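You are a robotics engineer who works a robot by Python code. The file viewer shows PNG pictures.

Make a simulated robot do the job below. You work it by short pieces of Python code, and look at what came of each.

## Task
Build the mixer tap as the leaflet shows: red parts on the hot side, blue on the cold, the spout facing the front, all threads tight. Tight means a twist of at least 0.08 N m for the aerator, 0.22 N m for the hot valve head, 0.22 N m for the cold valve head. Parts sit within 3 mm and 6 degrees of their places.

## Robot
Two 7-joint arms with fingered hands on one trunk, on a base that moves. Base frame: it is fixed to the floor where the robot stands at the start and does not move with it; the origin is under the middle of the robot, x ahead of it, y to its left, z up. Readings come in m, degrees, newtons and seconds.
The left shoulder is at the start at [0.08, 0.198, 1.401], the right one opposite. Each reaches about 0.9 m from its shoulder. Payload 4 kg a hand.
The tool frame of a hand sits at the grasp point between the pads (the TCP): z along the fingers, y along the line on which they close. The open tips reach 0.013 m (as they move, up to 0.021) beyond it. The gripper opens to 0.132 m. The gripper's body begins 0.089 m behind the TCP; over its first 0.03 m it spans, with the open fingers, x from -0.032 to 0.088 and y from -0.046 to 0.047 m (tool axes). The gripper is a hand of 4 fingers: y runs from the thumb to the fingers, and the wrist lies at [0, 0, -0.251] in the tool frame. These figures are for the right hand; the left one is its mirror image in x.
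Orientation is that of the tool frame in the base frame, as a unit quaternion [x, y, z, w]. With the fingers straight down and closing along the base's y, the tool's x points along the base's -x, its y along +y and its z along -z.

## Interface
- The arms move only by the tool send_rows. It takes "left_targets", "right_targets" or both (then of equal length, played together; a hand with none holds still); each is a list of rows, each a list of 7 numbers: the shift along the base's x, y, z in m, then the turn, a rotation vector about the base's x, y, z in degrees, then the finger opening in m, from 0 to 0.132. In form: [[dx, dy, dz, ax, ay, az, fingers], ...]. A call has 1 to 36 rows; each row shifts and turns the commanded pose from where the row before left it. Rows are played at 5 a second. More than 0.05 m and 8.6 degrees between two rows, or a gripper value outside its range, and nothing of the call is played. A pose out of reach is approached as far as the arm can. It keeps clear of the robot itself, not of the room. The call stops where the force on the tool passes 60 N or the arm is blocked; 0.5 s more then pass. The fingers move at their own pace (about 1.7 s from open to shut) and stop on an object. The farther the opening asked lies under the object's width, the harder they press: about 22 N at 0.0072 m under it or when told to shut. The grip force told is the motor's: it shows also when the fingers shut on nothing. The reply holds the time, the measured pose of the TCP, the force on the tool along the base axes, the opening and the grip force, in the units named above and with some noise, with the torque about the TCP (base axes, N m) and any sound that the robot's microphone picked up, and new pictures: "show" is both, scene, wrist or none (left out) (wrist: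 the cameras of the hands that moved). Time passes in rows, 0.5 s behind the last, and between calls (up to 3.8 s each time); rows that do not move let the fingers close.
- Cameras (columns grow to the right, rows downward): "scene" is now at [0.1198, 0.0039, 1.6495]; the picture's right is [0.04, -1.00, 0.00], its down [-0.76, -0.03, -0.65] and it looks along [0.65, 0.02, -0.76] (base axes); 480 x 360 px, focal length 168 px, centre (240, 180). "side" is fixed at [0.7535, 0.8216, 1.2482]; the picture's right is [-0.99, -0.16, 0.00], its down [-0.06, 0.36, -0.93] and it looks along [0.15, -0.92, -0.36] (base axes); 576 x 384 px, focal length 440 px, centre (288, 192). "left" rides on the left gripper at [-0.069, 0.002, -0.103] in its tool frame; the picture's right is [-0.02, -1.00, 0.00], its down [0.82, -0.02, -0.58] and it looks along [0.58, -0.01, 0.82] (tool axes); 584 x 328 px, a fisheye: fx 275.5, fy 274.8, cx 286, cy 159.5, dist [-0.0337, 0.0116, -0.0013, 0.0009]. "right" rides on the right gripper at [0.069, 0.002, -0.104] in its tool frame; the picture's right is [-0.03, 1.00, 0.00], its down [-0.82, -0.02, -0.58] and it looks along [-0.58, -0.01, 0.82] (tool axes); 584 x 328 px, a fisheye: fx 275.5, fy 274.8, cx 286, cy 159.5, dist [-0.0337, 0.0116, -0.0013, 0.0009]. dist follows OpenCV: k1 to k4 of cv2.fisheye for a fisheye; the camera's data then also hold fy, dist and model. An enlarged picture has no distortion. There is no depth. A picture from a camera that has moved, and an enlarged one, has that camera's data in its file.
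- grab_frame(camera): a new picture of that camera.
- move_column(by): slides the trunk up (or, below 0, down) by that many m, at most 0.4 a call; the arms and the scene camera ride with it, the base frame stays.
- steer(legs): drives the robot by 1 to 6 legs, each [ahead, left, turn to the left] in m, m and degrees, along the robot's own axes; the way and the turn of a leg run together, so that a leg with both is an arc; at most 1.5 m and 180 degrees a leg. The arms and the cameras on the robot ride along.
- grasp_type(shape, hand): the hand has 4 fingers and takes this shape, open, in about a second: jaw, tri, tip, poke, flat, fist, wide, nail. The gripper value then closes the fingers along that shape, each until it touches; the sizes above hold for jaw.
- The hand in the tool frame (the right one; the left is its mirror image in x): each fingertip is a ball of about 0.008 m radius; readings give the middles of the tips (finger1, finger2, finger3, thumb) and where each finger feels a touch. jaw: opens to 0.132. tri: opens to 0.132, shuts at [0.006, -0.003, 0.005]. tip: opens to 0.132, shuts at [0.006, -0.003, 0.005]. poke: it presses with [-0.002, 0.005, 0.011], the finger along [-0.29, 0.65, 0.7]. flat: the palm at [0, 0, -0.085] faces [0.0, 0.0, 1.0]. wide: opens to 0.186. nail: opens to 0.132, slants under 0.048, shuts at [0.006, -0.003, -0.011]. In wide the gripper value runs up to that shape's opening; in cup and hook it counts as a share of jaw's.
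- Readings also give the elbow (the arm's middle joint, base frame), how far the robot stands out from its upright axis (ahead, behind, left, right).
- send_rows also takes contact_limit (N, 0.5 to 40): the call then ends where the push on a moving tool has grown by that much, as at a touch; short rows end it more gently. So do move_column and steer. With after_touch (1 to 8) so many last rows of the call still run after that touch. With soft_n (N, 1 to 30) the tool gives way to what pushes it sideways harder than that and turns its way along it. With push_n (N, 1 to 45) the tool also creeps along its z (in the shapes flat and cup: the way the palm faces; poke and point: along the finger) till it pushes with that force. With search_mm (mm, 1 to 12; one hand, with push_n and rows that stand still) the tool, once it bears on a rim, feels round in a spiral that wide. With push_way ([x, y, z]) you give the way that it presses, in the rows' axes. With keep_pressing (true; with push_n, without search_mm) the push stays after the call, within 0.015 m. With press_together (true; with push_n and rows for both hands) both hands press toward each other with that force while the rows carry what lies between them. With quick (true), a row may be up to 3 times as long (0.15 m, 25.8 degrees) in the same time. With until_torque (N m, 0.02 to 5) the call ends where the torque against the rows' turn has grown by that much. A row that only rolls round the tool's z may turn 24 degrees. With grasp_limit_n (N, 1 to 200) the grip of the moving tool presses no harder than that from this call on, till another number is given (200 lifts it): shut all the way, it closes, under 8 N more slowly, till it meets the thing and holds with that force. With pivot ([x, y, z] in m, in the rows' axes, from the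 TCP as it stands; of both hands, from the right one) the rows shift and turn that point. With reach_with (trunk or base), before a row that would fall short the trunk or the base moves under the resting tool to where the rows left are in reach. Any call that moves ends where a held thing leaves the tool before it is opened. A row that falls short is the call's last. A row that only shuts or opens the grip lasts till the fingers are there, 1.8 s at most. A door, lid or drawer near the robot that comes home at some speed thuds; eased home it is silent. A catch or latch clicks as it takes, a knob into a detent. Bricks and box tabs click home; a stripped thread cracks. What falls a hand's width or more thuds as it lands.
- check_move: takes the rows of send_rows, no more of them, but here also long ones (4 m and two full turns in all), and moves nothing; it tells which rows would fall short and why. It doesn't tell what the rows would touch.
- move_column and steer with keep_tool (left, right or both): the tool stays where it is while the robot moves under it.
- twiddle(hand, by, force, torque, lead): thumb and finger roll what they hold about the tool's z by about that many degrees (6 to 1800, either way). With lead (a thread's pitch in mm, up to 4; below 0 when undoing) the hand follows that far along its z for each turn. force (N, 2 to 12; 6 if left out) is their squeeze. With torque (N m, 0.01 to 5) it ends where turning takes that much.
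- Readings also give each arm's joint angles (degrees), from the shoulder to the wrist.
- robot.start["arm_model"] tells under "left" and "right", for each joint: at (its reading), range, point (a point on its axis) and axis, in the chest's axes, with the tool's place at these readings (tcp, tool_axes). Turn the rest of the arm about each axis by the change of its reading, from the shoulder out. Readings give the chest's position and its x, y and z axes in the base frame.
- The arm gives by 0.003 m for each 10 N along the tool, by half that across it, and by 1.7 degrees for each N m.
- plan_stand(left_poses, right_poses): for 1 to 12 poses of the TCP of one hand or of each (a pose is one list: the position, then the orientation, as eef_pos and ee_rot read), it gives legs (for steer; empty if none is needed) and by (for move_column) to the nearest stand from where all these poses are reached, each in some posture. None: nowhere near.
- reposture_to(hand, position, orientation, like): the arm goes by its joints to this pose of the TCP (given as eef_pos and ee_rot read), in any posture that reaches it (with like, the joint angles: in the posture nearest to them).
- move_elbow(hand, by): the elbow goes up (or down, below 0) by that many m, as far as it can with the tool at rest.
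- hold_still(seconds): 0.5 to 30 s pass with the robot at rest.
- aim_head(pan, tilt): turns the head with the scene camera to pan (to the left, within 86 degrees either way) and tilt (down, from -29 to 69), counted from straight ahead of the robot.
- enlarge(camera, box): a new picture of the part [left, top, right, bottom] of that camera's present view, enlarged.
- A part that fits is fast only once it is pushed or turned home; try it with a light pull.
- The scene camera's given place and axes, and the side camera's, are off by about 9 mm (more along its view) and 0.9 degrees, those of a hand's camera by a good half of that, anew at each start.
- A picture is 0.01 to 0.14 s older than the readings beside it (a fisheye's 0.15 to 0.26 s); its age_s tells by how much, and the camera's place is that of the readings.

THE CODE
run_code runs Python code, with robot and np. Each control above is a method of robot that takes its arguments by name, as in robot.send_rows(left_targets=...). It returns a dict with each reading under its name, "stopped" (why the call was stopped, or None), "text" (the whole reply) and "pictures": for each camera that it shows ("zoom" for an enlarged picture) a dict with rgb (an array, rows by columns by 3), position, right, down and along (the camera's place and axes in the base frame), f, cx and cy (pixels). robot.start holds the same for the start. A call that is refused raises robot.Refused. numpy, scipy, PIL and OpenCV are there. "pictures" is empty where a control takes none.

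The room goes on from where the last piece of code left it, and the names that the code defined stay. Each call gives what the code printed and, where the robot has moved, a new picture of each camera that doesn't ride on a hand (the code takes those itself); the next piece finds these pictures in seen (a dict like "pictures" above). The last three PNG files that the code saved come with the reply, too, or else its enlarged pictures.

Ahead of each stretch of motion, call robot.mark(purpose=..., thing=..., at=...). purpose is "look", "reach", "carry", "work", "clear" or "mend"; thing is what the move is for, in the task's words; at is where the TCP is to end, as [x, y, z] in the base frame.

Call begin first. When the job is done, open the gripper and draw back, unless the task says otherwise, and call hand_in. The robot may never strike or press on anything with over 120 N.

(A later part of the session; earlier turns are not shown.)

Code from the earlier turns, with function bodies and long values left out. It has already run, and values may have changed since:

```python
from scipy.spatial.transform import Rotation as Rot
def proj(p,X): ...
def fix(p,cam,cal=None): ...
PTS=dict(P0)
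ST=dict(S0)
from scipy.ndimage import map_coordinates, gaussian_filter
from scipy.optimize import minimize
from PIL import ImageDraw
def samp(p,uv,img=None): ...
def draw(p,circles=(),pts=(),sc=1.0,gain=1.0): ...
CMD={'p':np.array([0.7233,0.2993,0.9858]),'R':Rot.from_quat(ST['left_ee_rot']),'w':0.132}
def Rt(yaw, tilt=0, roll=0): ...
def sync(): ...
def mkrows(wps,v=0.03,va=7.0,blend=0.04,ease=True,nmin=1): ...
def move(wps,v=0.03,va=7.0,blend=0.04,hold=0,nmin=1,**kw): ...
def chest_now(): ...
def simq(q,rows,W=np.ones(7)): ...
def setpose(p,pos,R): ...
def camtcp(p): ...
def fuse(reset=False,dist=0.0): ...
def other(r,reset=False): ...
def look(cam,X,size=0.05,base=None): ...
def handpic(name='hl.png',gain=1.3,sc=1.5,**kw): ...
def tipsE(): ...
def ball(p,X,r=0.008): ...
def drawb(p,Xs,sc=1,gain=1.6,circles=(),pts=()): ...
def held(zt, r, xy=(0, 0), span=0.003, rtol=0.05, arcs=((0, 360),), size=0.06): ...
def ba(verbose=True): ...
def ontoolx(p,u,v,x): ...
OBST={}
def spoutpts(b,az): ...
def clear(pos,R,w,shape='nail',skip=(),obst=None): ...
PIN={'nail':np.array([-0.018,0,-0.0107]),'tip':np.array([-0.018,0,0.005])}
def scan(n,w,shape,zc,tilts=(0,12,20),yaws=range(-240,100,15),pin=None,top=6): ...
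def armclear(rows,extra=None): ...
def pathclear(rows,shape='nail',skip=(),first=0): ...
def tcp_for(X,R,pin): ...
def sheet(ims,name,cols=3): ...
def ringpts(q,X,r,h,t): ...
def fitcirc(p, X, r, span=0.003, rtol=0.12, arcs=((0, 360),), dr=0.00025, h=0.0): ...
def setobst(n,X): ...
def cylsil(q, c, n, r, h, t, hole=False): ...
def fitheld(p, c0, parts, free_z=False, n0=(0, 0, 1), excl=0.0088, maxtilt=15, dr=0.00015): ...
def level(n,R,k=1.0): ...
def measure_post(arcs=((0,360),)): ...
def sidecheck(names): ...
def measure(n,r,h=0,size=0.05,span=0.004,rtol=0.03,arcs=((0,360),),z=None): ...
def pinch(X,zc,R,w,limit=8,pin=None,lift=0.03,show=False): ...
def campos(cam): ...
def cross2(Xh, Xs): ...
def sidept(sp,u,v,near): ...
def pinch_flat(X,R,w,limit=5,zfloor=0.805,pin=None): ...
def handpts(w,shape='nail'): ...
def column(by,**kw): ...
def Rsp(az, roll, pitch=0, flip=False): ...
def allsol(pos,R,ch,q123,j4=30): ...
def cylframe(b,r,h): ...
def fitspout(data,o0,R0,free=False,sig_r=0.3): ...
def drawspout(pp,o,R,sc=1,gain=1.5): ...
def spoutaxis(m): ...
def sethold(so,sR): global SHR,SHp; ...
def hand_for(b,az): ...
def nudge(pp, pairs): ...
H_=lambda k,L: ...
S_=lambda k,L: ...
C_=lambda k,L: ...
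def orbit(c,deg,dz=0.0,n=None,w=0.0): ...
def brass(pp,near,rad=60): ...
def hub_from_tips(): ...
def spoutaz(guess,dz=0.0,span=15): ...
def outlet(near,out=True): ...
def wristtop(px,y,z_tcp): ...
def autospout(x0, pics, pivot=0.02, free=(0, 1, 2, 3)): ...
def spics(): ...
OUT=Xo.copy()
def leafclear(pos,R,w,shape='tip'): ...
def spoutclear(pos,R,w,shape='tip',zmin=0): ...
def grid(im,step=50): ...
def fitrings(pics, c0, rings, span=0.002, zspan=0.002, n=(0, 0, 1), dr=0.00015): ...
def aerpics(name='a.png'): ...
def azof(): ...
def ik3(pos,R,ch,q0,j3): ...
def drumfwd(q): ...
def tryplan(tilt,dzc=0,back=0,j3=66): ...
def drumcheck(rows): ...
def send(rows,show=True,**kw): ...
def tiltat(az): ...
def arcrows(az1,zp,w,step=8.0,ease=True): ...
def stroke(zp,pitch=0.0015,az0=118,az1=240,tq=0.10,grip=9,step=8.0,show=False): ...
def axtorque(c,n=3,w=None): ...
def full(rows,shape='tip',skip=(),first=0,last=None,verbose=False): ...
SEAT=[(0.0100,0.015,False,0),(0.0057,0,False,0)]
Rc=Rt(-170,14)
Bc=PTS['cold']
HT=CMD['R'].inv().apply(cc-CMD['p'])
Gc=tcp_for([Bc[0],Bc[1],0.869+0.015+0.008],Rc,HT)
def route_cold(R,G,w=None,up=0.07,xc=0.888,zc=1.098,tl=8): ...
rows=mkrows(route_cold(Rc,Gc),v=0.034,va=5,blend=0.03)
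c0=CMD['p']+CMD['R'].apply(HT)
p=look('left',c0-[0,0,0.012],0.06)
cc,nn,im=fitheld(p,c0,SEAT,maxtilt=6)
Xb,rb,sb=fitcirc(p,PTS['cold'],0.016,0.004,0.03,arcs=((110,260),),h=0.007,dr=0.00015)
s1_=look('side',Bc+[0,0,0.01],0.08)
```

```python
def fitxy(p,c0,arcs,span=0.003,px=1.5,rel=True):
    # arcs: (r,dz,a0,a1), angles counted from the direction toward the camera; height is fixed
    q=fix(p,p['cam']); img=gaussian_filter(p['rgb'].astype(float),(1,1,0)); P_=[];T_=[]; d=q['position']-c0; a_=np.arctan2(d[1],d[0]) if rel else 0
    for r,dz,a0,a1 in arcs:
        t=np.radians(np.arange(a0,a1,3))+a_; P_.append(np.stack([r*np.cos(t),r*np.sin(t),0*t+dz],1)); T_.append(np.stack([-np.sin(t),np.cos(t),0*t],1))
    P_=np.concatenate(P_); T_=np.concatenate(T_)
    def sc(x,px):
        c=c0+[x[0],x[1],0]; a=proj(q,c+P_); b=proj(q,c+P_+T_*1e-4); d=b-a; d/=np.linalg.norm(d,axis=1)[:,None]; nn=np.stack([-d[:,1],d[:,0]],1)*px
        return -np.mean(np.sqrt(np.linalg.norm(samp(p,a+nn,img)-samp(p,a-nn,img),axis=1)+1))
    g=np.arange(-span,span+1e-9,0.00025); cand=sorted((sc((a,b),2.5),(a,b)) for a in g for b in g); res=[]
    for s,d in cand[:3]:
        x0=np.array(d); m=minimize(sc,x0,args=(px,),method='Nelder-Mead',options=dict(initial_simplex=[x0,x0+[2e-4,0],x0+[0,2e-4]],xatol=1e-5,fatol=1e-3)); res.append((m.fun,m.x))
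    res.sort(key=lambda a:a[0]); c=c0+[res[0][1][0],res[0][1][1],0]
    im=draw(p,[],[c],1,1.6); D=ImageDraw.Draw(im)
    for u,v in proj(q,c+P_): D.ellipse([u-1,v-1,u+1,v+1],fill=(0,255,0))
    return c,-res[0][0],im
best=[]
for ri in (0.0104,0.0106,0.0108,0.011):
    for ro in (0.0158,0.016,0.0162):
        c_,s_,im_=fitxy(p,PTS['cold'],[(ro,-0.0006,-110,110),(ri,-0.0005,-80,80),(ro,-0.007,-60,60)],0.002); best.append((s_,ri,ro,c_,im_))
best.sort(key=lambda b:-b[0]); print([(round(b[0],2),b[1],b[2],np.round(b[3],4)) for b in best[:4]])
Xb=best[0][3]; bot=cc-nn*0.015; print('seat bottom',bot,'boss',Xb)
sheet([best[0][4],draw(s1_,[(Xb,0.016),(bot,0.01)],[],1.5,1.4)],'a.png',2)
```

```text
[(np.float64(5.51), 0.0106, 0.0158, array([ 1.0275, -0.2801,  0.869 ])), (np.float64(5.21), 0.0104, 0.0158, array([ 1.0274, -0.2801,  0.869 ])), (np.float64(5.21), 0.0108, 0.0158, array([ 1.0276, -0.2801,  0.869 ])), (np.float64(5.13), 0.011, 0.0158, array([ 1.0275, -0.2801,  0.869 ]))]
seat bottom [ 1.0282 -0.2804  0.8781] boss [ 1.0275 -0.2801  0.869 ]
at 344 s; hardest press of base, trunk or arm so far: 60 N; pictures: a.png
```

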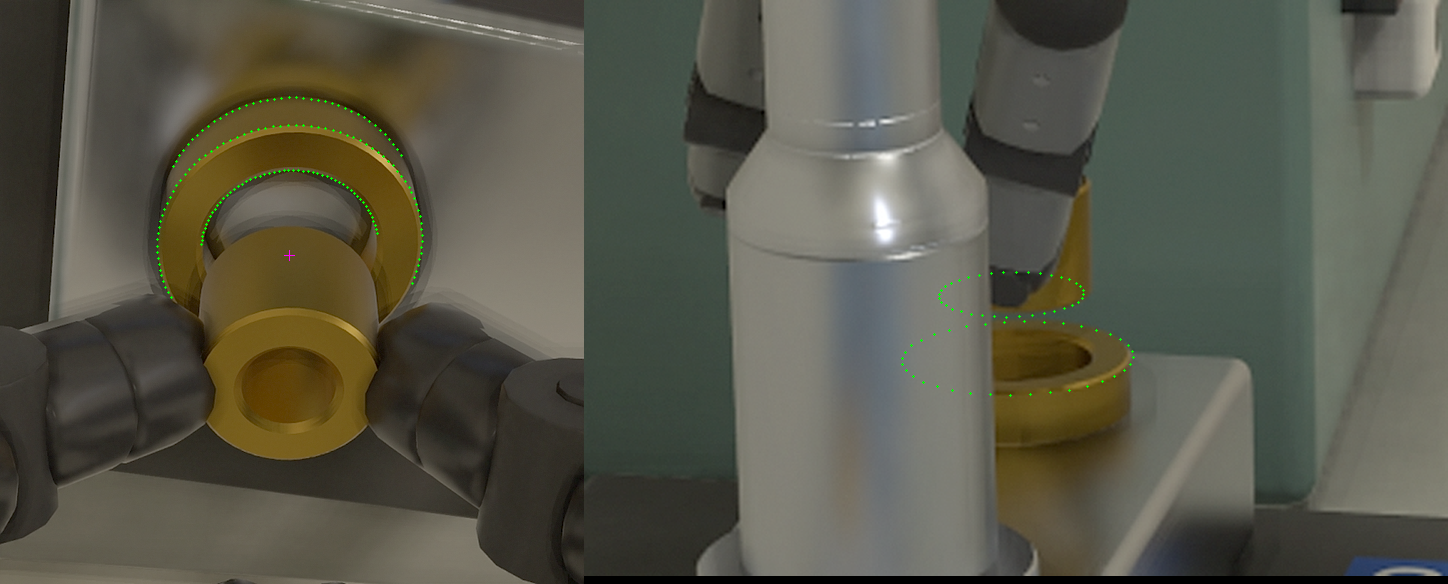

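```python
PTS['cold']=np.array([1.0275,-0.2802,0.869])
z0=CMD['p'][2]; d=np.array([0.0001,0.0004,0])
r=move([(CMD['p']+d+[0,0,-0.007],CMD['R']),(CMD['p']+d+[0,0,-0.019],CMD['R'])],v=0.0025,blend=0.002,contact_limit=2.5)
print('down',z0-CMD['p'][2],'bottom',0.879-(z0-CMD['p'][2]))
def bosspics(B,dz=0.006,name='a.png',circ=()):
    p=look('left',B+[0,0,dz],0.06); s1_=look('side',B+[0,0,dz],0.08)
    sheet([draw(p,[(B,0.0158)]+list(circ),[],1,1.6),grid(draw(s1_,[(B,0.0158)]+list(circ),[],1.5,1.4))],name,2); return p,s1_
bosspics(PTS['cold']);
```

```text
t 346.3 stop stopped in row 7 (left hand): the force on the tool changed by as much as was asked; the commanded pose now lies on the row's line, as far along as the tool got pos [1.0446, -0.2769, 0.8875] yaw -170.3 z [ 0.236  0.042 -0.971] F [-0.3, -0.2, 0.7] T [-0.06, 0.0, -0.01] w 0.0102 gf 9.0
   q [16.7, 36.2, 22.7, 29.2, 18.7, -92.1, -23.3] elbow [0.7188, -0.1424, 1.1799] chest z 1.3705
    left_touch: [[-0.0195, 0.0112, 0.0061], -, -, [-0.0175, -0.01, 0.0053]] | left joints allow a turn about the tool's z of: [150.0, -190.0] | hardest press of base, trunk or arm so far: 60 N | stops so far: 3 | stopped in row 7 (left hand): the force on the tool changed by as much as was asked; the commanded pose now lies on the row's line, as far along as the tool got
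   meas-cmd mm [0.1 0.6 7.6] deg [-0.   0.  -0.1] est [ 1.0449 -0.2765  0.8873]
down 0.011377858034062771 bottom 0.8676221419659372
at 346 s; hardest press of base, trunk or arm so far: 60 N; pictures: scene, side, a.png
```

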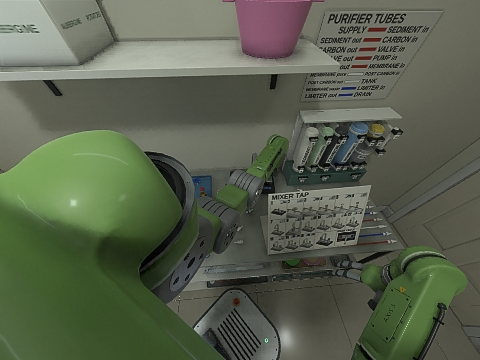

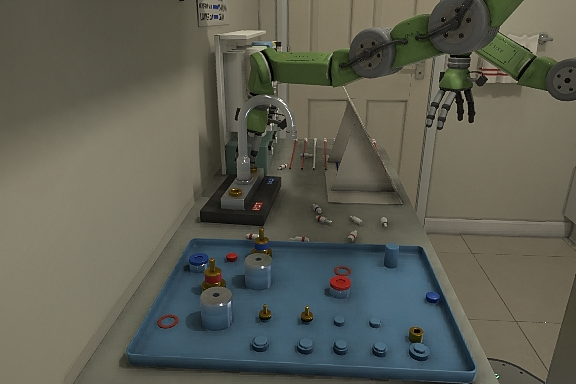

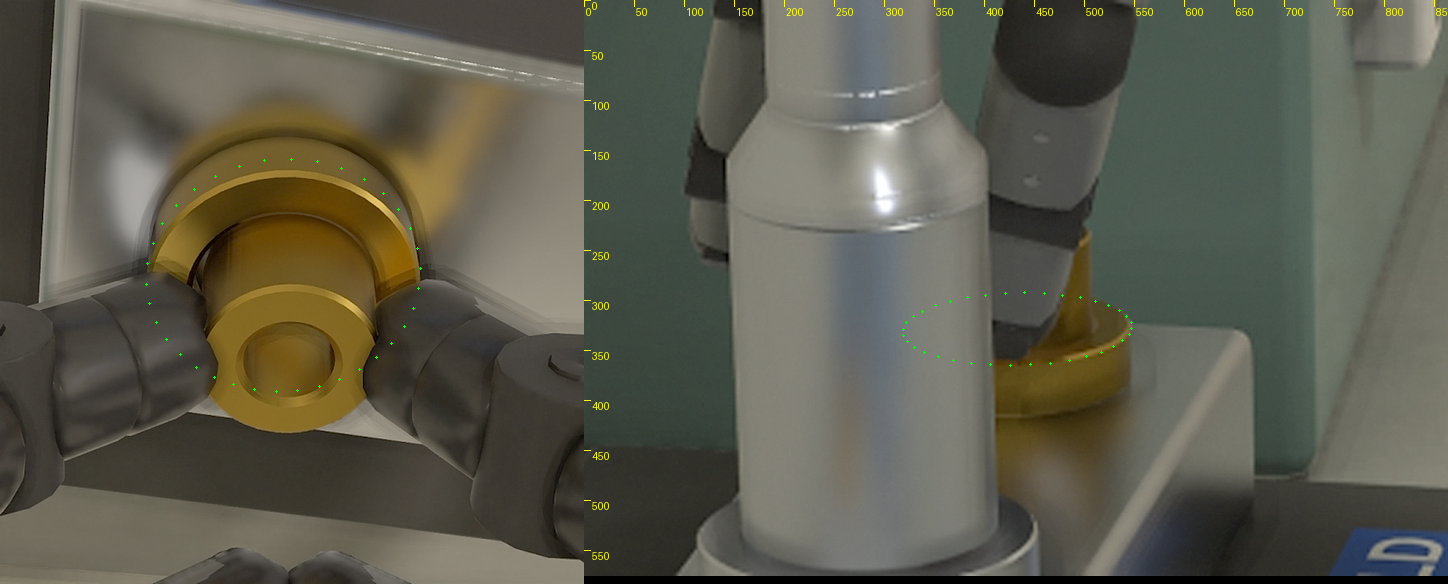

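```python
robot.mark(purpose='clear',thing='brass seat (cold side)',at=[float(x) for x in CMD['p']+[0,0,0.02]])
r=send([[0,-0.0002,0,0,0,0,0.030]])
bosspics(PTS['cold'],circ=[(np.array([1.0275,-0.2802,0.8767]),0.01,(255,0,0))]);
```

```text
t 347.8 stop None pos [1.0451, -0.2773, 0.8873] yaw -170.3 z [ 0.236  0.042 -0.971] F [-0.4, -0.5, 0.1] T [0.01, 0.0, -0.02] w 0.0302 gf 0.0
   q [16.7, 36.4, 22.5, 29.1, 18.5, -91.9, -23.3] elbow [0.7162, -0.1437, 1.1824] chest z 1.3705
    left joints allow a turn about the tool's z of: [150.0, -190.0] | hardest press of base, trunk or arm so far: 60 N | stops so far: 3
   meas-cmd mm [ 0.5 -0.2 -0.2] deg [ 0. -0.  0.] est [ 1.0452 -0.2768  0.8872]
at 348 s; hardest press of base, trunk or arm so far: 60 N; pictures: scene, side, a.png
```

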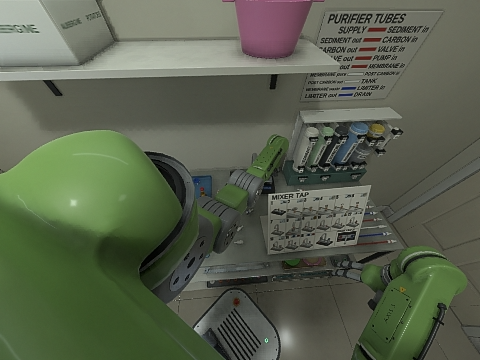

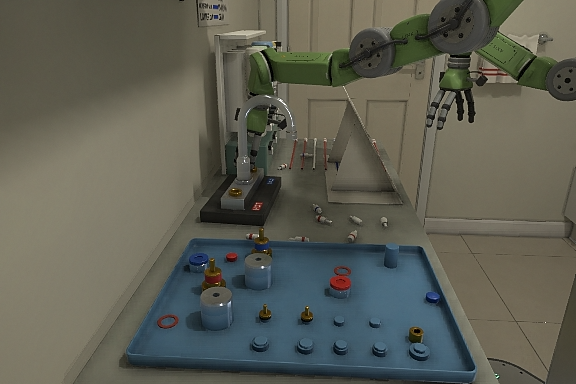

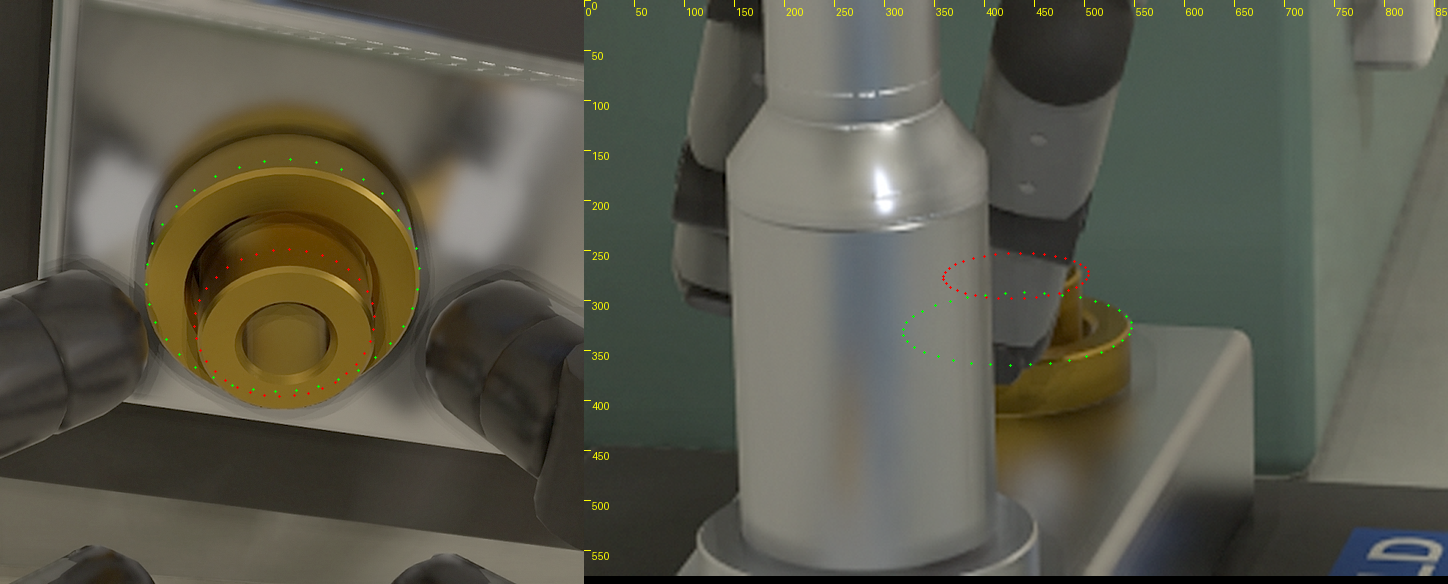

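```python
OBST['tap_cold']=[(1.0275,-0.2802,0.016,0.869),(1.0275,-0.2802,0.01,0.877)]
scan('seatB',0.030,'tip',0.8174,tilts=(6,10),yaws=range(-330,-220,10))
def route_back(R,G,w,up=0.045,xc=0.888,zc=1.098,tl=8,w0=None,via=None):
    p0=CMD['p']
    return [(p0+[-0.004,-0.002,up],CMD['R'],w0),(np.array([0.975,-0.292,1.02]),Rt(-174,11),w),(np.array([xc+0.008,-0.268,zc]),Rt(-178,tl)),(np.array([xc+0.003,-0.11,zc]),Rt(-182,tl))]+(via or [])+[(G+[0,0,0.035],R),(G,R)]
Rs=Rt(-280,7); Xs=PTS['seatB'].copy(); Gs=tcp_for([Xs[0],Xs[1],0.8174],Rs,PIN['tip'])
rows=mkrows(route_back(Rs,Gs+[0,0,0.035],0.030,via=[(np.array([0.86,0.10,0.99]),Rt(-228,7))]),v=0.036,va=7,blend=0.03)
full(rows,verbose=True);
```

```text
seatB tilt 6 -330:-7 -320:-4 -310:0 -300:4 -290:8 -280:12 -270:15 -260:14 -250:10 -240:7 -230:3
seatB tilt 10 -330:-7 -320:-4 -310:0 -300:4 -290:8 -280:12 -270:15 -260:14 -250:10 -240:7 -230:3
0 [ 1.044 -0.277  0.901] [ 12  15 165  42  46 219 200 205 342 607] [ 17  35  25  30  20 -95 -22] tap_cold
1 [ 1.037 -0.279  0.93 ] [ 38  16 149  63  53 191 191 196 334 592] [  16   31   32   33   23 -102  -20] tap_cold
2 [ 1.02  -0.283  0.96 ] [ 69  18 129  87  61 159 179 184 323 572] [  15   26   39   36   28 -110  -17] tap_cold
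3 [ 0.999 -0.287  0.988] [102  24 110 112  70 130 167 172 311 550] [  14   21   47   38   32 -119  -13] tap_cold
4 [ 0.977 -0.289  1.016] [132  24  99 137  83 102 156 161 299 528] [  13   17   55   39   38 -127   -9] tap_cold
5 [ 0.953 -0.285  1.041] [162  25  96 161  99  75 141 148 285 504] [  12   12   63   40   43 -134   -5] tap_cold
6 [ 0.929 -0.278  1.066] [192  30 101 186 118  52 125 134 269 478] [  12    6   72   40   49 -142   -1] tap_cold
7 [ 0.906 -0.268  1.088] [220  35 103 210 139  37 109 121 253 454] [  12    0   82   38   55 -149    3] tap_cold
8 [ 0.896 -0.243  1.098] [233  28  96 222 154  34  92 106 239 432] [  14   -6   89   39   59 -153    4] tap_cold
9 [ 0.894 -0.208  1.098] [237  24  98 225 166  34  76  91 227 413] [  18  -12   92   43   61 -154    0] tap_post
10 [ 0.893 -0.173  1.098] [237  23 102 231 179  35  63  77 217 396] [  22  -17   95   46   63 -156   -3] tap_post
11 [ 0.892 -0.137  1.098] [239  37 116 238 191  36  56  66 210 382] [  27  -20   95   51   68 -160   -5] tap_hot
12 [ 0.889 -0.103  1.092] [236  61 131 245 202  43  51  55 201 371] [  32  -24   94   56   70 -161  -11] tap_hot
13 [ 0.885 -0.071  1.078] [226  83 146 249 211  56  50  47 194 362] [  38  -26   90   62   73 -162  -21] tap_hot
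14 [ 0.881 -0.04   1.062] [202 108 169 255 220  71  53  44 188 357] [  44  -27   85   68   76 -163  -32] headB
15 [ 0.876 -0.008  1.046] [177 134 196 264 231  86  59  45 184 358] [  49  -26   80   72   78 -164  -43] headB
16 [0.871 0.023 1.03 ] [156 163 220 275 243 102  67  49 182 363] [  55  -25   76   74   80 -164  -54] headB
17 [0.867 0.054 1.013] [137 195 248 288 256 117  76  57 184 372] [  61  -23   71   76   82 -164  -66] headB
18 [0.861 0.085 0.998] [122 228 278 302 264 132  84  65 186 384] [  66  -20   66   76   83 -164  -78] headB
19 [0.844 0.11  0.983] [118 260 303 318 273 151  89  67 179 387] [  71  -21   64   77   83 -164  -89] headB
20 [0.818 0.13  0.971] [117 290 325 335 281 173  92  63 164 383] [  76  -24   64   78   84 -164 -101] shroudB
21 [0.791 0.15  0.959] [116 320 348 352 286 196  96  62 152 380] [  81  -26   63   79   83 -164 -113] handleR
22 [0.764 0.169 0.947] [104 347 369 366 290 220 102  64 142 380] [  86  -27   62   80   83 -164 -125] handleR
23 [0.736 0.189 0.934] [ 95 373 391 376 293 244 110  69 135 383] [  91  -28   61   81   82 -164 -137] handleR
24 [0.709 0.208 0.922] [ 86 398 414 382 295 268 117  76 130 388] [  96  -28   59   81   81 -164 -150] handleR
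25 [0.682 0.228 0.91 ] [ 76 423 436 388 297 293 123  84 128 396] [ 101  -26   55   82   79 -164 -162] seatB
26 [0.658 0.245 0.895] [ 59 445 456 387 295 305 121  89 129 407] [ 102  -22   47   85   78 -164 -170] seatB
27 [0.648 0.252 0.874] [ 40 458 465 383 289 316 116  97 131 419] [ 101  -14   31   93   78 -164 -170] seatB
28 [0.648 0.252 0.86 ] [ 26 460 464 381 285 327 113 106 130 427] [ 101   -8   19   99   77 -162 -171] seatB
rows 29 | hand: obst 12 (tap_cold,0) spout 15 leaf 96 | arm: spout 42 leaf 46 shelf 34 | trunk: back 50 drum 44 elbow 128 | reach 607 | q [ 101   -8   19   99   77 -162 -171]
at 348 s; hardest press of base, trunk or arm so far: 60 N; pictures: none, as the robot has not moved
```

```python
import io,contextlib
def quiet(f,*a,**k):
    with contextlib.redirect_stdout(io.StringIO()): return f(*a,**k)
res=[]
for xc,zc in ((0.845,1.02),(0.855,1.04),(0.865,1.06),(0.88,1.085),(0.90,1.10)):
    for tl in (6,12,18):
        rows=mkrows(route_back(Rs,Gs+[0,0,0.035],0.030,xc=xc,zc=zc,tl=tl,via=[(np.array([0.87,0.06,0.97]),Rt(-215,tl))]),v=0.036,va=7,blend=0.03)
        T=quiet(full,rows,first=2); qs=np.array(simq(ST['left_joint angles'],rows))
        print(xc,zc,tl,'n',len(rows),np.round(T.min(0)[1:9]).astype(int),'j6 %.0f j3max %.0f'%(qs[:,5].min(),qs[:,2].max()),np.round(qs[-1]).astype(int))
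```

```text
0.845 1.02 6 n 29 [ 16  42  42  46  96  27  30 125] j6 -164 j3max 86 [ 101   -8   18  100   77 -162 -171]
0.845 1.02 12 n 29 [ 17  34  42  46  98  20  23 126] j6 -164 j3max 81 [ 101   -9   21   97   77 -162 -171]
0.845 1.02 18 n 30 [ 18  26  42  46  99  12  15 111] j6 -164 j3max 76 [ 102  -10   25   95   77 -163 -172]
0.855 1.04 6 n 29 [ 13  54  42  46  87  32  33 124] j6 -164 j3max 89 [ 101   -8   19   99   76 -162 -171]
0.855 1.04 12 n 29 [ 14  49  42  46  92  25  26 126] j6 -164 j3max 84 [ 101   -9   21   97   77 -162 -171]
0.855 1.04 18 n 29 [ 15  42  43  46  94  18  19 123] j6 -164 j3max 79 [ 101  -10   25   95   77 -163 -171]
0.865 1.06 6 n 29 [ 13  67  43  46  70  37  37 124] j6 -164 j3max 93 [ 102   -8   18  100   77 -163 -172]
0.865 1.06 12 n 29 [ 14  64  43  46  81  30  30 126] j6 -164 j3max 87 [ 101   -9   21   98   77 -162 -171]
0.865 1.06 18 n 30 [ 14  59  42  46  89  23  23 128] j6 -164 j3max 82 [ 102  -10   24   95   77 -163 -172]
0.88 1.085 6 n 30 [ 17  86  42  46  42  49  47 124] j6 -164 j3max 95 [ 101   -8   19   99   77 -162 -172]
0.88 1.085 12 n 30 [ 18  84  42  46  60  38  36 126] j6 -164 j3max 91 [ 101   -9   20   98   77 -162 -172]
0.88 1.085 18 n 30 [ 18  79  42  46  74  31  29 127] j6 -164 j3max 86 [ 102  -10   23   96   77 -163 -172]
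0.9 1.1 6 n 30 [ 18  99  42  46  20  59  54 124] j6 -164 j3max 95 [ 101   -8   19   99   76 -162 -172]
0.9 1.1 12 n 30 [ 18  96  42  46  38  50  44 125] j6 -164 j3max 92 [ 101   -8   20   98   77 -162 -172]
0.9 1.1 18 n 30 [ 18  92  42  46  59  43  36 127] j6 -164 j3max 86 [ 101  -10   23   96   77 -162 -172]
at 348 s; hardest press of base, trunk or arm so far: 60 N; pictures: none, as the robot has not moved
```

```python
scan('seatB',0.028,'tip',0.8176,tilts=(6,12),yaws=range(-240,40,10))
for k,v in OBST.items():
    if k not in('wall','body'): print(k,np.round(v[0],3),end='; ')
W_=np.array(OBST['wall']); print(W_[np.argsort(np.hypot(W_[:,0]-0.6515,W_[:,1]-0.269))[:2]])
```

```text
seatB tilt 6 -240:6 -230:3 -220:-1 -210:-5 -200:-6 -190:-6 -180:-6 -170:-6 -160:-6 -150:-6 -140:-4 -130:-3 -120:-3 -110:-3 -100:-3 -90:-0 -80:-2 -70:-3 -60:-3 -50:-3 -40:-3 -30:-5 -20:-6 -10:-6 0:-6 10:-6 20:-6 30:-6
seatB tilt 12 -240:6 -230:3 -220:-1 -210:-5 -200:-6 -190:-6 -180:-6 -170:-6 -160:-6 -150:-6 -140:-4 -130:0 -120:1 -110:1 -100:1 -90:3 -80:2 -70:1 -60:1 -50:1 -40:-1 -30:-5 -20:-6 -10:-6 0:-6 10:-6 20:-6 30:-6
shroudA [0.951 0.274 0.024 0.853]; shroudB [0.911 0.16  0.024 0.853]; handleB [1.032 0.131 0.018 0.828]; handleR [0.767 0.168 0.018 0.828]; capR [0.98  0.093 0.011 0.817]; capB [0.614 0.167 0.011 0.816]; seatB [0.651 0.269 0.01  0.821]; fibA [1.027 0.29  0.016 0.807]; fibB [0.766 0.1   0.016 0.807]; headR [0.982 0.198 0.004 0.869]; headB [0.924 0.074 0.004 0.869]; jumpA [0.878 0.26  0.003 0.833]; jumpB [0.814 0.253 0.003 0.832]; stub0 [0.873 0.318 0.009 0.815]; stub1 [0.808 0.313 0.009 0.815]; stub2 [0.758 0.309 0.01  0.816]; stub3 [0.703 0.304 0.01  0.816]; stub4 [0.649 0.301 0.015 0.816]; stub5 [0.762 0.25  0.008 0.816]; stubW [0.71  0.244 0.008 0.812]; peg [0.675 0.06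  0.012 0.848]; tap_post [ 1.027 -0.196  0.022  0.869]; tap_hot [ 1.026 -0.111  0.016  0.869]; tap_cold [ 1.028 -0.28   0.016  0.869]; [[0.5924 0.2661 0.002  0.818 ]
 [0.5926 0.2634 0.002  0.818 ]]
at 348 s; hardest press of base, trunk or arm so far: 60 N; pictures: none, as the robot has not moved
```

```python
scan('seatB',0.028,'tip',0.8178,tilts=(16,20),yaws=range(-130,-40,10))
Rs=Rt(-88,19); Gs=tcp_for([Xs[0],Xs[1],0.8178],Rs,PIN['tip'])
rows=mkrows(route_back(Rs,Gs+[0,0,0.035],0.028,xc=0.885,zc=1.094,tl=13,via=[(np.array([0.86,0.10,0.975]),Rt(-140,13))]),v=0.036,va=7,blend=0.03)
T=full(rows,verbose=True); print(robot.check_move(left_targets=rows)['text'])
```

```text
seatB tilt 16 -130:0 -120:4 -110:4 -100:4 -90:5 -80:4 -70:4 -60:4 -50:3
seatB tilt 20 -130:0 -120:4 -110:6 -100:6 -90:7 -80:6 -70:6 -60:6 -50:3
0 [ 1.044 -0.277  0.901] [ 12  15 165  42  46 219 200 205 342 608] [ 17  35  25  30  20 -95 -22] tap_cold
1 [ 1.037 -0.279  0.929] [ 37  16 150  63  53 191 191 196 334 593] [  16   31   32   33   23 -102  -20] tap_cold
2 [ 1.021 -0.283  0.959] [ 68  18 130  86  60 161 180 185 324 573] [  15   26   39   36   27 -110  -17] tap_cold
3 [ 1.    -0.287  0.986] [100  24 111 111  70 132 168 173 312 551] [  14   22   47   38   32 -118  -13] tap_cold
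4 [ 0.979 -0.289  1.013] [129  24  99 135  82 104 157 162 300 530] [  13   17   54   39   37 -126  -10] tap_cold
5 [ 0.955 -0.286  1.038] [159  25  91 159  95  80 139 146 282 502] [  12   11   62   42   41 -133   -6] tap_cold
6 [ 0.93  -0.279  1.061] [188  30  91 184 112  62 119 129 262 471] [  11    4   71   44   45 -139   -2] tap_cold
7 [ 0.906 -0.27   1.082] [216  36  99 209 131  55  99 112 242 441] [  10   -3   79   46   49 -145    1] tap_cold
8 [ 0.894 -0.248  1.093] [231  30  92 223 147  55  80  97 226 416] [  12  -10   85   49   52 -149    1] tap_cold
9 [ 0.891 -0.214  1.094] [235  22  92 227 158  57  64  83 214 395] [  16  -16   88   53   55 -150   -2] tap_post
10 [ 0.89  -0.179  1.094] [236  23  95 232 171  58  53  69 203 378] [  20  -21   90   57   57 -151   -6] tap_post
11 [ 0.889 -0.144  1.094] [238  33 107 240 185  59  44  57 194 362] [  25  -25   91   61   59 -153  -10] tap_post
12 [ 0.887 -0.111  1.09 ] [236  56 121 247 198  63  40  46 186 350] [  30  -28   91   65   61 -153  -15] tap_hot
13 [ 0.884 -0.079  1.077] [224  78 136 248 205  75  37  37 176 343] [  34  -31   89   69   59 -151  -15] tap_hot
14 [ 0.88  -0.049  1.06 ] [206  99 155 248 210  90  37  31 166 338] [  38  -33   86   73   56 -149  -15] headB
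15 [ 0.876 -0.019  1.042] [179 121 178 249 217 106  39  27 158 336] [  42  -34   82   76   54 -146  -15] headB
16 [0.872 0.011 1.025] [156 143 195 252 224 121  43  26 152 338] [  47  -34   79   79   51 -143  -16] headB
17 [0.868 0.041 1.008] [138 168 212 257 232 136  49  27 147 343] [  51  -34   75   80   48 -139  -17] headB
18 [0.864 0.071 0.991] [117 196 232 265 241 151  56  30 145 351] [  55  -33   72   81   45 -136  -18] headB
19 [0.854 0.1   0.976] [107 223 251 276 251 168  62  32 139 356] [  59  -33   69   81   43 -133  -18] headB
20 [0.833 0.123 0.965] [110 249 267 290 262 186  64  28 124 349] [  63  -35   67   84   40 -130  -17] shroudB
21 [0.808 0.146 0.956] [107 273 282 306 273 206  67  25 108 340] [  67  -38   66   88   37 -128  -17] shroudB
22 [0.783 0.168 0.947] [102 293 300 322 283 226  73  25  94 334] [  71  -40   64   91   35 -125  -16] handleR
23 [0.758 0.19  0.938] [ 92 314 318 339 291 246  81  29  83 331] [  76  -42   62   93   32 -123  -16] handleR
24 [0.732 0.212 0.928] [ 83 336 337 355 292 266  90  35  77 332] [  81  -43   60   94   30 -120  -17] handleR
25 [0.707 0.235 0.919] [ 84 359 358 370 291 286 101  44  75 335] [  86  -43   58   95   28 -117  -17] handleR
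26 [0.682 0.257 0.91 ] [ 73 384 380 382 290 306 112  54  76 341] [  92  -42   56   95   26 -114  -18] seatB
27 [0.66  0.276 0.897] [ 58 405 400 390 286 326 121  64  79 351] [  97  -41   54   93   23 -111  -18] seatB
28 [0.65  0.285 0.877] [ 39 416 409 392 283 346 125  69  80 366] [  99  -40   51   92   21 -106  -20] seatB
29 [0.65  0.285 0.863] [ 26 417 409 391 282 357 124  69  79 376] [  99  -39   49   91   20 -103  -21] seatB
rows 30 | hand: obst 12 (tap_cold,0) spout 15 leaf 91 | arm: spout 42 leaf 46 shelf 55 | trunk: back 37 drum 25 elbow 75 | reach 608 | q [  99  -39   49   91   20 -103  -21]
every row is in reach
left fingertips at the last pose, as now bent (base frame): [[0.673, 0.269, 0.854], [0.672, 0.303, 0.865], [0.626, 0.301, 0.865], [0.627, 0.267, 0.853]]
at 348 s; hardest press of base, trunk or arm so far: 60 N; pictures: scene, side
```

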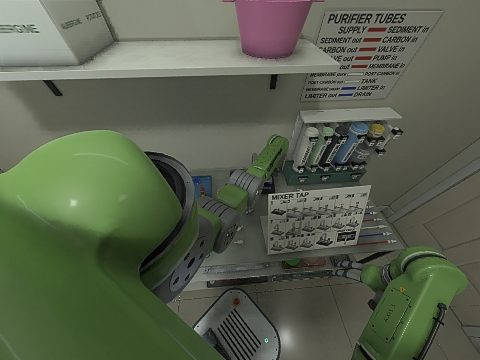

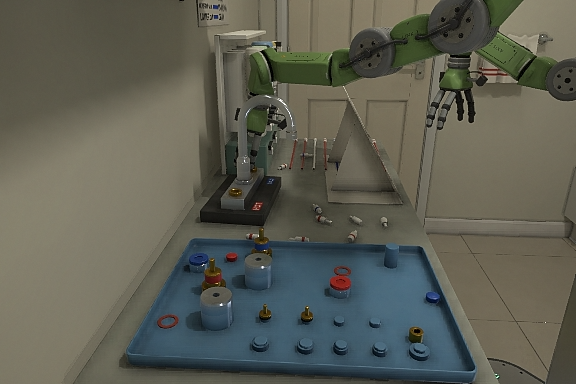

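```python
rows=mkrows(route_back(Rs,Gs+[0,0,0.035],0.028,xc=0.887,zc=1.096,tl=13,via=[(np.array([0.875,0.12,0.975]),Rt(-145,12)),(np.array([0.76,0.25,0.925]),Rt(-105,16))]),v=0.036,va=7,blend=0.03)
T=full(rows)
robot.mark(purpose='reach',thing='brass seat',at=[float(x) for x in Gs])
r=send(rows)
X,im=measure('seatB',0.0100,h=0.015)
sheet([handpic(None,sc=1.3),im,draw(look('side',OUT,0.08),[],[],1.2,1.4)],'a.png',3)
```

```text
rows 31 | hand: obst 12 (tap_cold,0) spout 15 leaf 92 | arm: spout 42 leaf 46 shelf 52 | trunk: back 40 drum 33 elbow 79 | reach 607 | q [  99  -39   49   91   20 -103  -21]
t 355.0 stop None pos [0.651, 0.2849, 0.8643] yaw -88.0 z [-0.006  0.329 -0.944] F [-0.6, 0.5, -0.2] T [-0.02, 0.02, -0.01] w 0.0272 gf 0.0
   q [98.0, -41.8, 57.2, 83.5, 19.4, -100.8, -20.0] elbow [0.4667, -0.0437, 1.0903] chest z 1.3669
    left joints allow a turn about the tool's z of: [150.0, -190.0] | hardest press of base, trunk or arm so far: 60 N | stops so far: 3
   meas-cmd mm [0.8 0.7 1. ] deg [ 0.2 -0.3  0.1] est [0.6509 0.2852 0.8643]
seatB [0.65   0.2686 0.8211] [-0.7 -0.6  0. ] r 0.0098 s 5.8
at 355 s; hardest press of base, trunk or arm so far: 60 N; pictures: scene, side, a.png
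```

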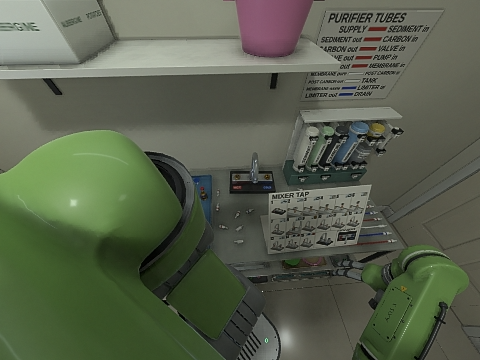

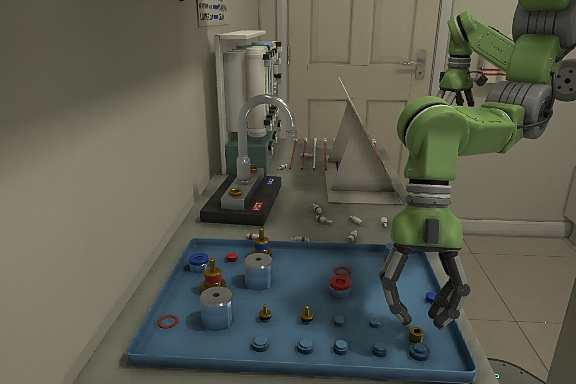

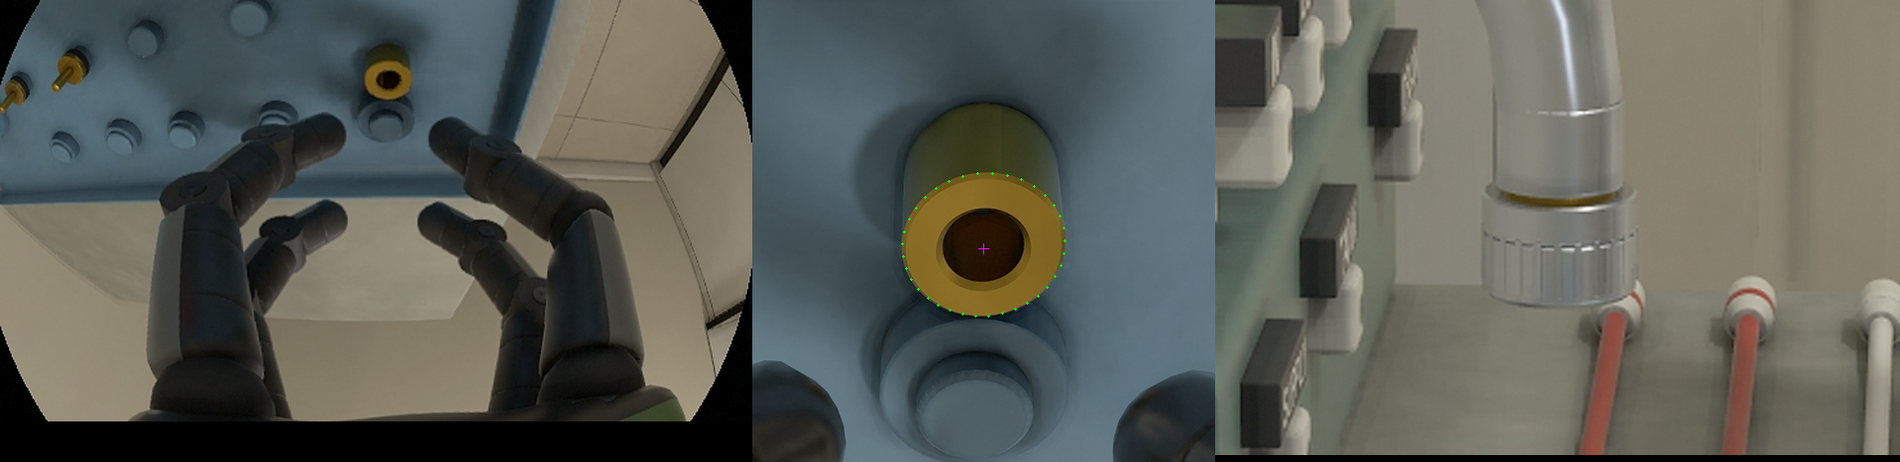

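```python
setobst('seatB',X)
ok=pinch(X,0.8182,Rs,0.028,limit=9,pin=PIN['tip'])
pc=CMD['p']+CMD['R'].apply(PIN['tip'])
p=look('left',pc,0.05); cc,nn,im=fitheld(p,np.array([X[0],X[1],0.8209]),SEAT,maxtilt=6); print(cc,cc-pc)
sheet([im],'a.png')
Rh=Rt(-190,19); Bh=PTS['hot']
HT=CMD['R'].inv().apply(cc-CMD['p'])
Gh=tcp_for([Bh[0],Bh[1],0.869+0.015+0.008],Rh,HT)
p0=CMD['p']
wps=[(p0+[0.002,0,0.05],CMD['R']),(np.array([0.76,0.25,0.915]),Rt(-110,19)),(np.array([0.93,0.09,0.945]),Rt(-165,19)),(Gh+[-0.005,0.03,0.04],Rh),(Gh,Rh)]
rows=mkrows(wps,v=0.034,va=7,blend=0.03); full(rows,skip=('seatB',),first=1,verbose=True);
```

```text
t 358.5 stop None pos [0.6494, 0.2831, 0.83] yaw -88.1 z [-0.017  0.329 -0.944] F [0.2, 0.4, 0.7] T [0.01, 0.01, 0.0] w 0.0089 gf 6.4
   q [97.5, -39.6, 53.0, 80.3, 16.0, -94.6, -21.2] elbow [0.4646, -0.0434, 1.0847] chest z 1.3669
    left_mean force: [0.01, 0.1, 0.37] | left_touch: [[-0.0189, 0.0097, 0.0051], -, -, [-0.018, -0.0083, 0.0059]] | left joints allow a turn about the tool's z of: [150.0, -190.0] | hardest press of base, trunk or arm so far: 60 N | stops so far: 3
   meas-cmd mm [ 0.1 -0.5  0.6] deg [0.1 0.1 0. ] est [0.6496 0.2834 0.8296]
[[-0.0186, 0.0172, 0.0063], [0.0176, 0.0053, 0.006], [0.0181, -0.0086, 0.0054], [-0.0185, -0.0156, 0.0055]]
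held c(tool mm) [-16.33   0.34   3.48] axis tilt [0.  1.2] score 6.0
[0.6504 0.2691 0.8209] [0.0003 0.0011 0.002 ]
0 [0.65  0.283 0.843] [9000 9000  408  389  286  372  122   66   82  397] [ 97 -41  55  82  17 -97 -20] 
1 [0.655 0.282 0.868] [ 38 411 406 389 289 348 120  63  83 381] [  96  -42   58   83   19 -102  -18] stub4
2 [0.675 0.276 0.887] [ 59 399 398 384 291 326 115  57  84 371] [  94  -42   60   84   21 -106  -19] stub4
3 [0.706 0.267 0.897] [ 67 382 387 374 292 305 107  51  90 370] [  89  -41   61   83   23 -107  -20] stubW
4 [0.736 0.257 0.907] [ 74 366 377 363 291 284  99  47  98 372] [  85  -39   62   82   24 -109  -22] stub5
5 [0.763 0.244 0.915] [ 78 350 366 352 289 267  93  44 105 374] [  82  -37   63   81   26 -110  -24] handleR
6 [0.786 0.225 0.92 ] [ 77 333 352 339 286 255  87  40 108 374] [  78  -37   63   81   27 -111  -27] handleR
7 [0.807 0.205 0.923] [ 79 316 337 324 283 246  81  37 112 374] [  74  -36   63   81   28 -111  -30] handleR
8 [0.829 0.185 0.927] [ 81 300 324 310 279 236  77  36 118 377] [  71  -35   63   80   29 -111  -33] shroudB
9 [0.85  0.165 0.931] [ 73 283 313 295 271 226  73  37 126 381] [  68  -33   63   79   31 -112  -37] shroudB
10 [0.872 0.145 0.935] [ 70 264 303 281 262 216  72  40 137 388] [  65  -30   63   77   32 -112  -40] shroudB
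11 [0.893 0.125 0.938] [ 70 245 294 266 253 206  71  45 149 396] [  62  -28   63   75   33 -112  -44] headB
12 [0.914 0.105 0.942] [ 59 228 287 252 244 197  73  52 163 406] [  59  -24   62   73   35 -112  -48] headB
13 [0.934 0.081 0.944] [ 57 208 277 235 233 190  75  60 177 417] [  56  -21   61   71   36 -112  -51] headB
14 [0.952 0.054 0.944] [ 59 183 261 212 218 187  77  68 190 428] [  53  -18   60   68   36 -112  -52] headB
15 [0.969 0.025 0.943] [ 72 157 246 188 202 186  80  77 203 441] [  49  -15   59   66   36 -111  -53] headB
16 [ 0.987 -0.004  0.943] [ 94 133 234 164 186 185  86  89 218 456] [  46  -11   57   63   35 -110  -54] headB
17 [ 1.004 -0.033  0.942] [ 76 105 224 142 171 186  95 102 234 472] [  43   -6   55   59   35 -109  -56] body
18 [ 1.021 -0.061  0.941] [ 61  76 217 121 157 187 105 116 251 490] [  40   -1   53   56   35 -107  -58] tap_hot
19 [ 1.034 -0.087  0.93 ] [ 43  51 212  97 143 197 115 128 263 507] [  37    3   49   53   33 -104  -60] tap_hot
20 [ 1.038 -0.105  0.911] [ 24  33 202  70 129 216 120 134 268 522] [  35    5   46   51   31 -100  -60] tap_hot
21 [ 1.04  -0.113  0.901] [ 13  25 196  57 122 227 123 137 269 529] [ 34   6  44  50  29 -97 -60] tap_hot
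rows 22 | hand: obst 13 (tap_hot,21) spout 25 leaf 196 | arm: spout 57 leaf 122 shelf 185 | trunk: back 71 drum 36 elbow 82 | reach 529 | q [ 34   6  44  50  29 -97 -60]
at 359 s; hardest press of base, trunk or arm so far: 60 N; pictures: scene, side, a.png
```

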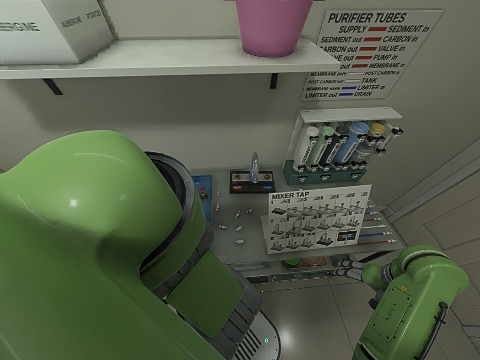

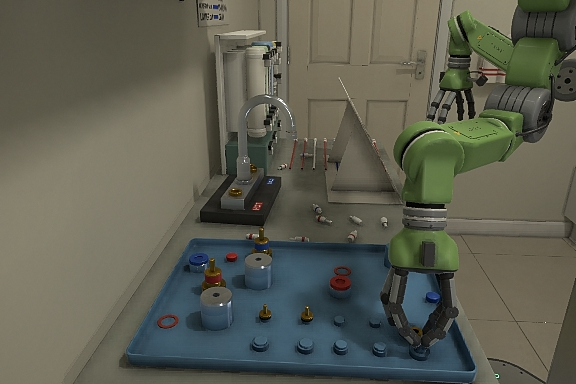

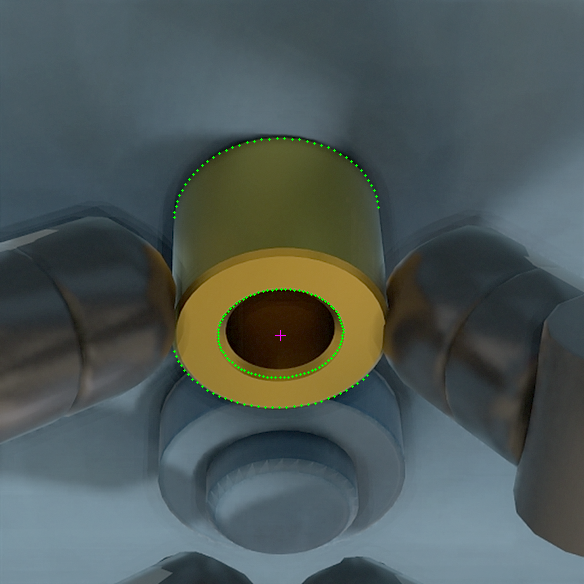

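```python
robot.mark(purpose='carry',thing='brass seat (hot side)',at=[float(x) for x in Gh-[0,0,0.012]])
r=send(rows)
del OBST['seatB']
BOSS=[(0.0158,-0.0006,-110,110),(0.0106,-0.0005,-80,80),(0.0158,-0.007,-60,60)]
c0=CMD['p']+CMD['R'].apply(HT)
p=look('left',c0-[0,0,0.012],0.06); cc,nn,im=fitheld(p,c0,SEAT,maxtilt=6); print(cc,cc-c0)
Xb,sb,imb=fitxy(p,PTS['hot'],BOSS,0.002); print(Xb,sb,'bottom',cc-nn*0.015)
s1_=look('side',Bh+[0,0,0.01],0.08)
sheet([im,imb,grid(draw(s1_,[(Xb,0.0158),(cc-nn*0.015,0.01)],[],1.25,1.4))],'a.png',3)
```

```text
t 363.4 stop None pos [1.0391, -0.1136, 0.8993] yaw 170.4 z [ 0.32  -0.057 -0.946] F [-0.2, -0.6, 0.8] T [0.0, 0.0, 0.0] w 0.0091 gf 9.1
   q [35.3, 5.8, 46.0, 47.5, 29.2, -96.2, -60.7] elbow [0.6558, -0.0478, 1.1255] chest z 1.3675
    left_touch: [[-0.0191, 0.0103, 0.0048], -, -, [-0.0184, -0.0091, 0.0053]] | left joints allow a turn about the tool's z of: [110.0, -240.0] | hardest press of base, trunk or arm so far: 60 N | stops so far: 3
   meas-cmd mm [ 0.  -0.9 -1.4] deg [-0.1  0.1  0.4] est [ 1.0397 -0.1136  0.8995]
held c(tool mm) [-16.     0.25   3.59] axis tilt [3.1 0. ] score 4.2
[ 1.0259 -0.1115  0.8909] [0.0004 0.     0.    ]
[ 1.0258 -0.111   0.869 ] 5.473828420886819 bottom [ 1.0251 -0.1115  0.8759]
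at 363 s; hardest press of base, trunk or arm so far: 60 N; pictures: scene, side, a.png
```

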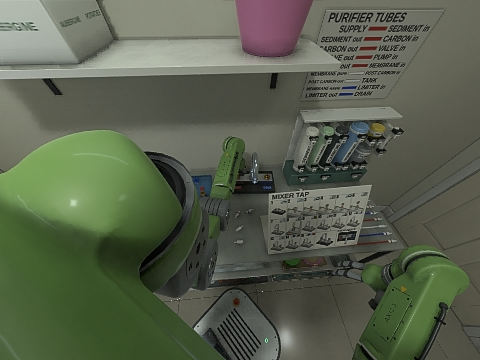

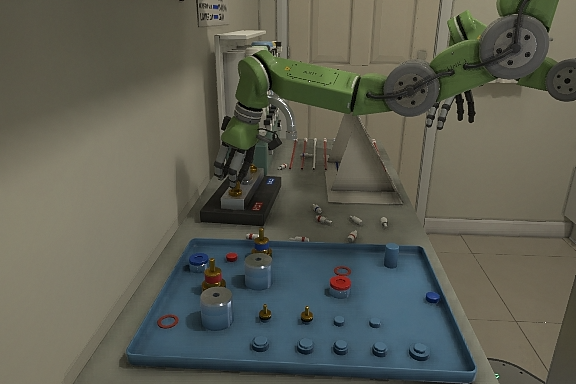

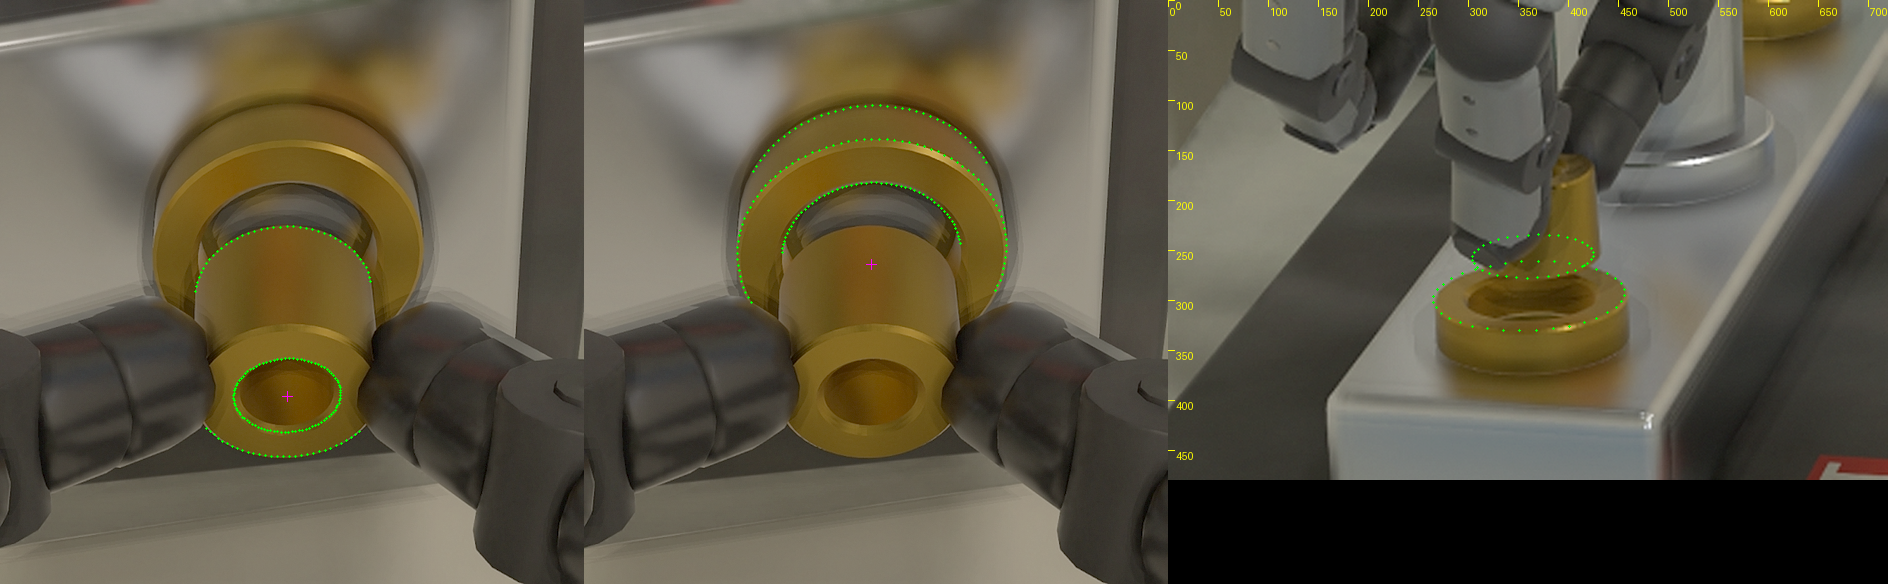

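```python
PTS['hot']=np.array([1.0257,-0.1110,0.869])
bot=np.array([1.0245,-0.1115,0.8762]); BT=CMD['R'].inv().apply(bot-CMD['p'])
Rn=Rot.from_euler('y',-2,degrees=True)*CMD['R']
z0=CMD['p'][2]
r=move([(tcp_for([Xb[0],Xb[1],0.8715],Rn,BT),Rn),(tcp_for([Xb[0],Xb[1],0.861],Rn,BT),Rn)],v=0.0022,va=1.2,blend=0.001,contact_limit=2.5)
print('bottom',CMD['p']+CMD['R'].apply(BT))
bosspics(PTS['hot']);
```

```text
t 365.4 stop stopped in row 8 (left hand): the force on the tool changed by as much as was asked; the commanded pose now lies on the row's line, as far along as the tool got pos [1.0394, -0.1134, 0.8892] yaw 170.3 z [ 0.351 -0.057 -0.935] F [0.3, -0.3, -0.4] T [-0.01, 0.0, 0.01] w 0.0092 gf 9.0
   q [35.2, 4.6, 44.7, 48.7, 27.3, -92.2, -62.3] elbow [0.6477, -0.0442, 1.1182] chest z 1.3675
    left_touch: [[-0.0189, 0.0096, 0.0053], -, -, [-0.0183, -0.0091, 0.0054]] | left joints allow a turn about the tool's z of: [110.0, -240.0] | hardest press of base, trunk or arm so far: 60 N | stops so far: 3 | stopped in row 8 (left hand): the force on the tool changed by as much as was asked; the commanded pose now lies on the row's line, as far along as the tool got
   meas-cmd mm [ 0.  -0.6  4.3] deg [-0.1  0.2  0.1] est [ 1.0403 -0.1138  0.8891]
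bottom [ 1.0258 -0.1117  0.8653]
at 365 s; hardest press of base, trunk or arm so far: 60 N; pictures: scene, side, a.png
```

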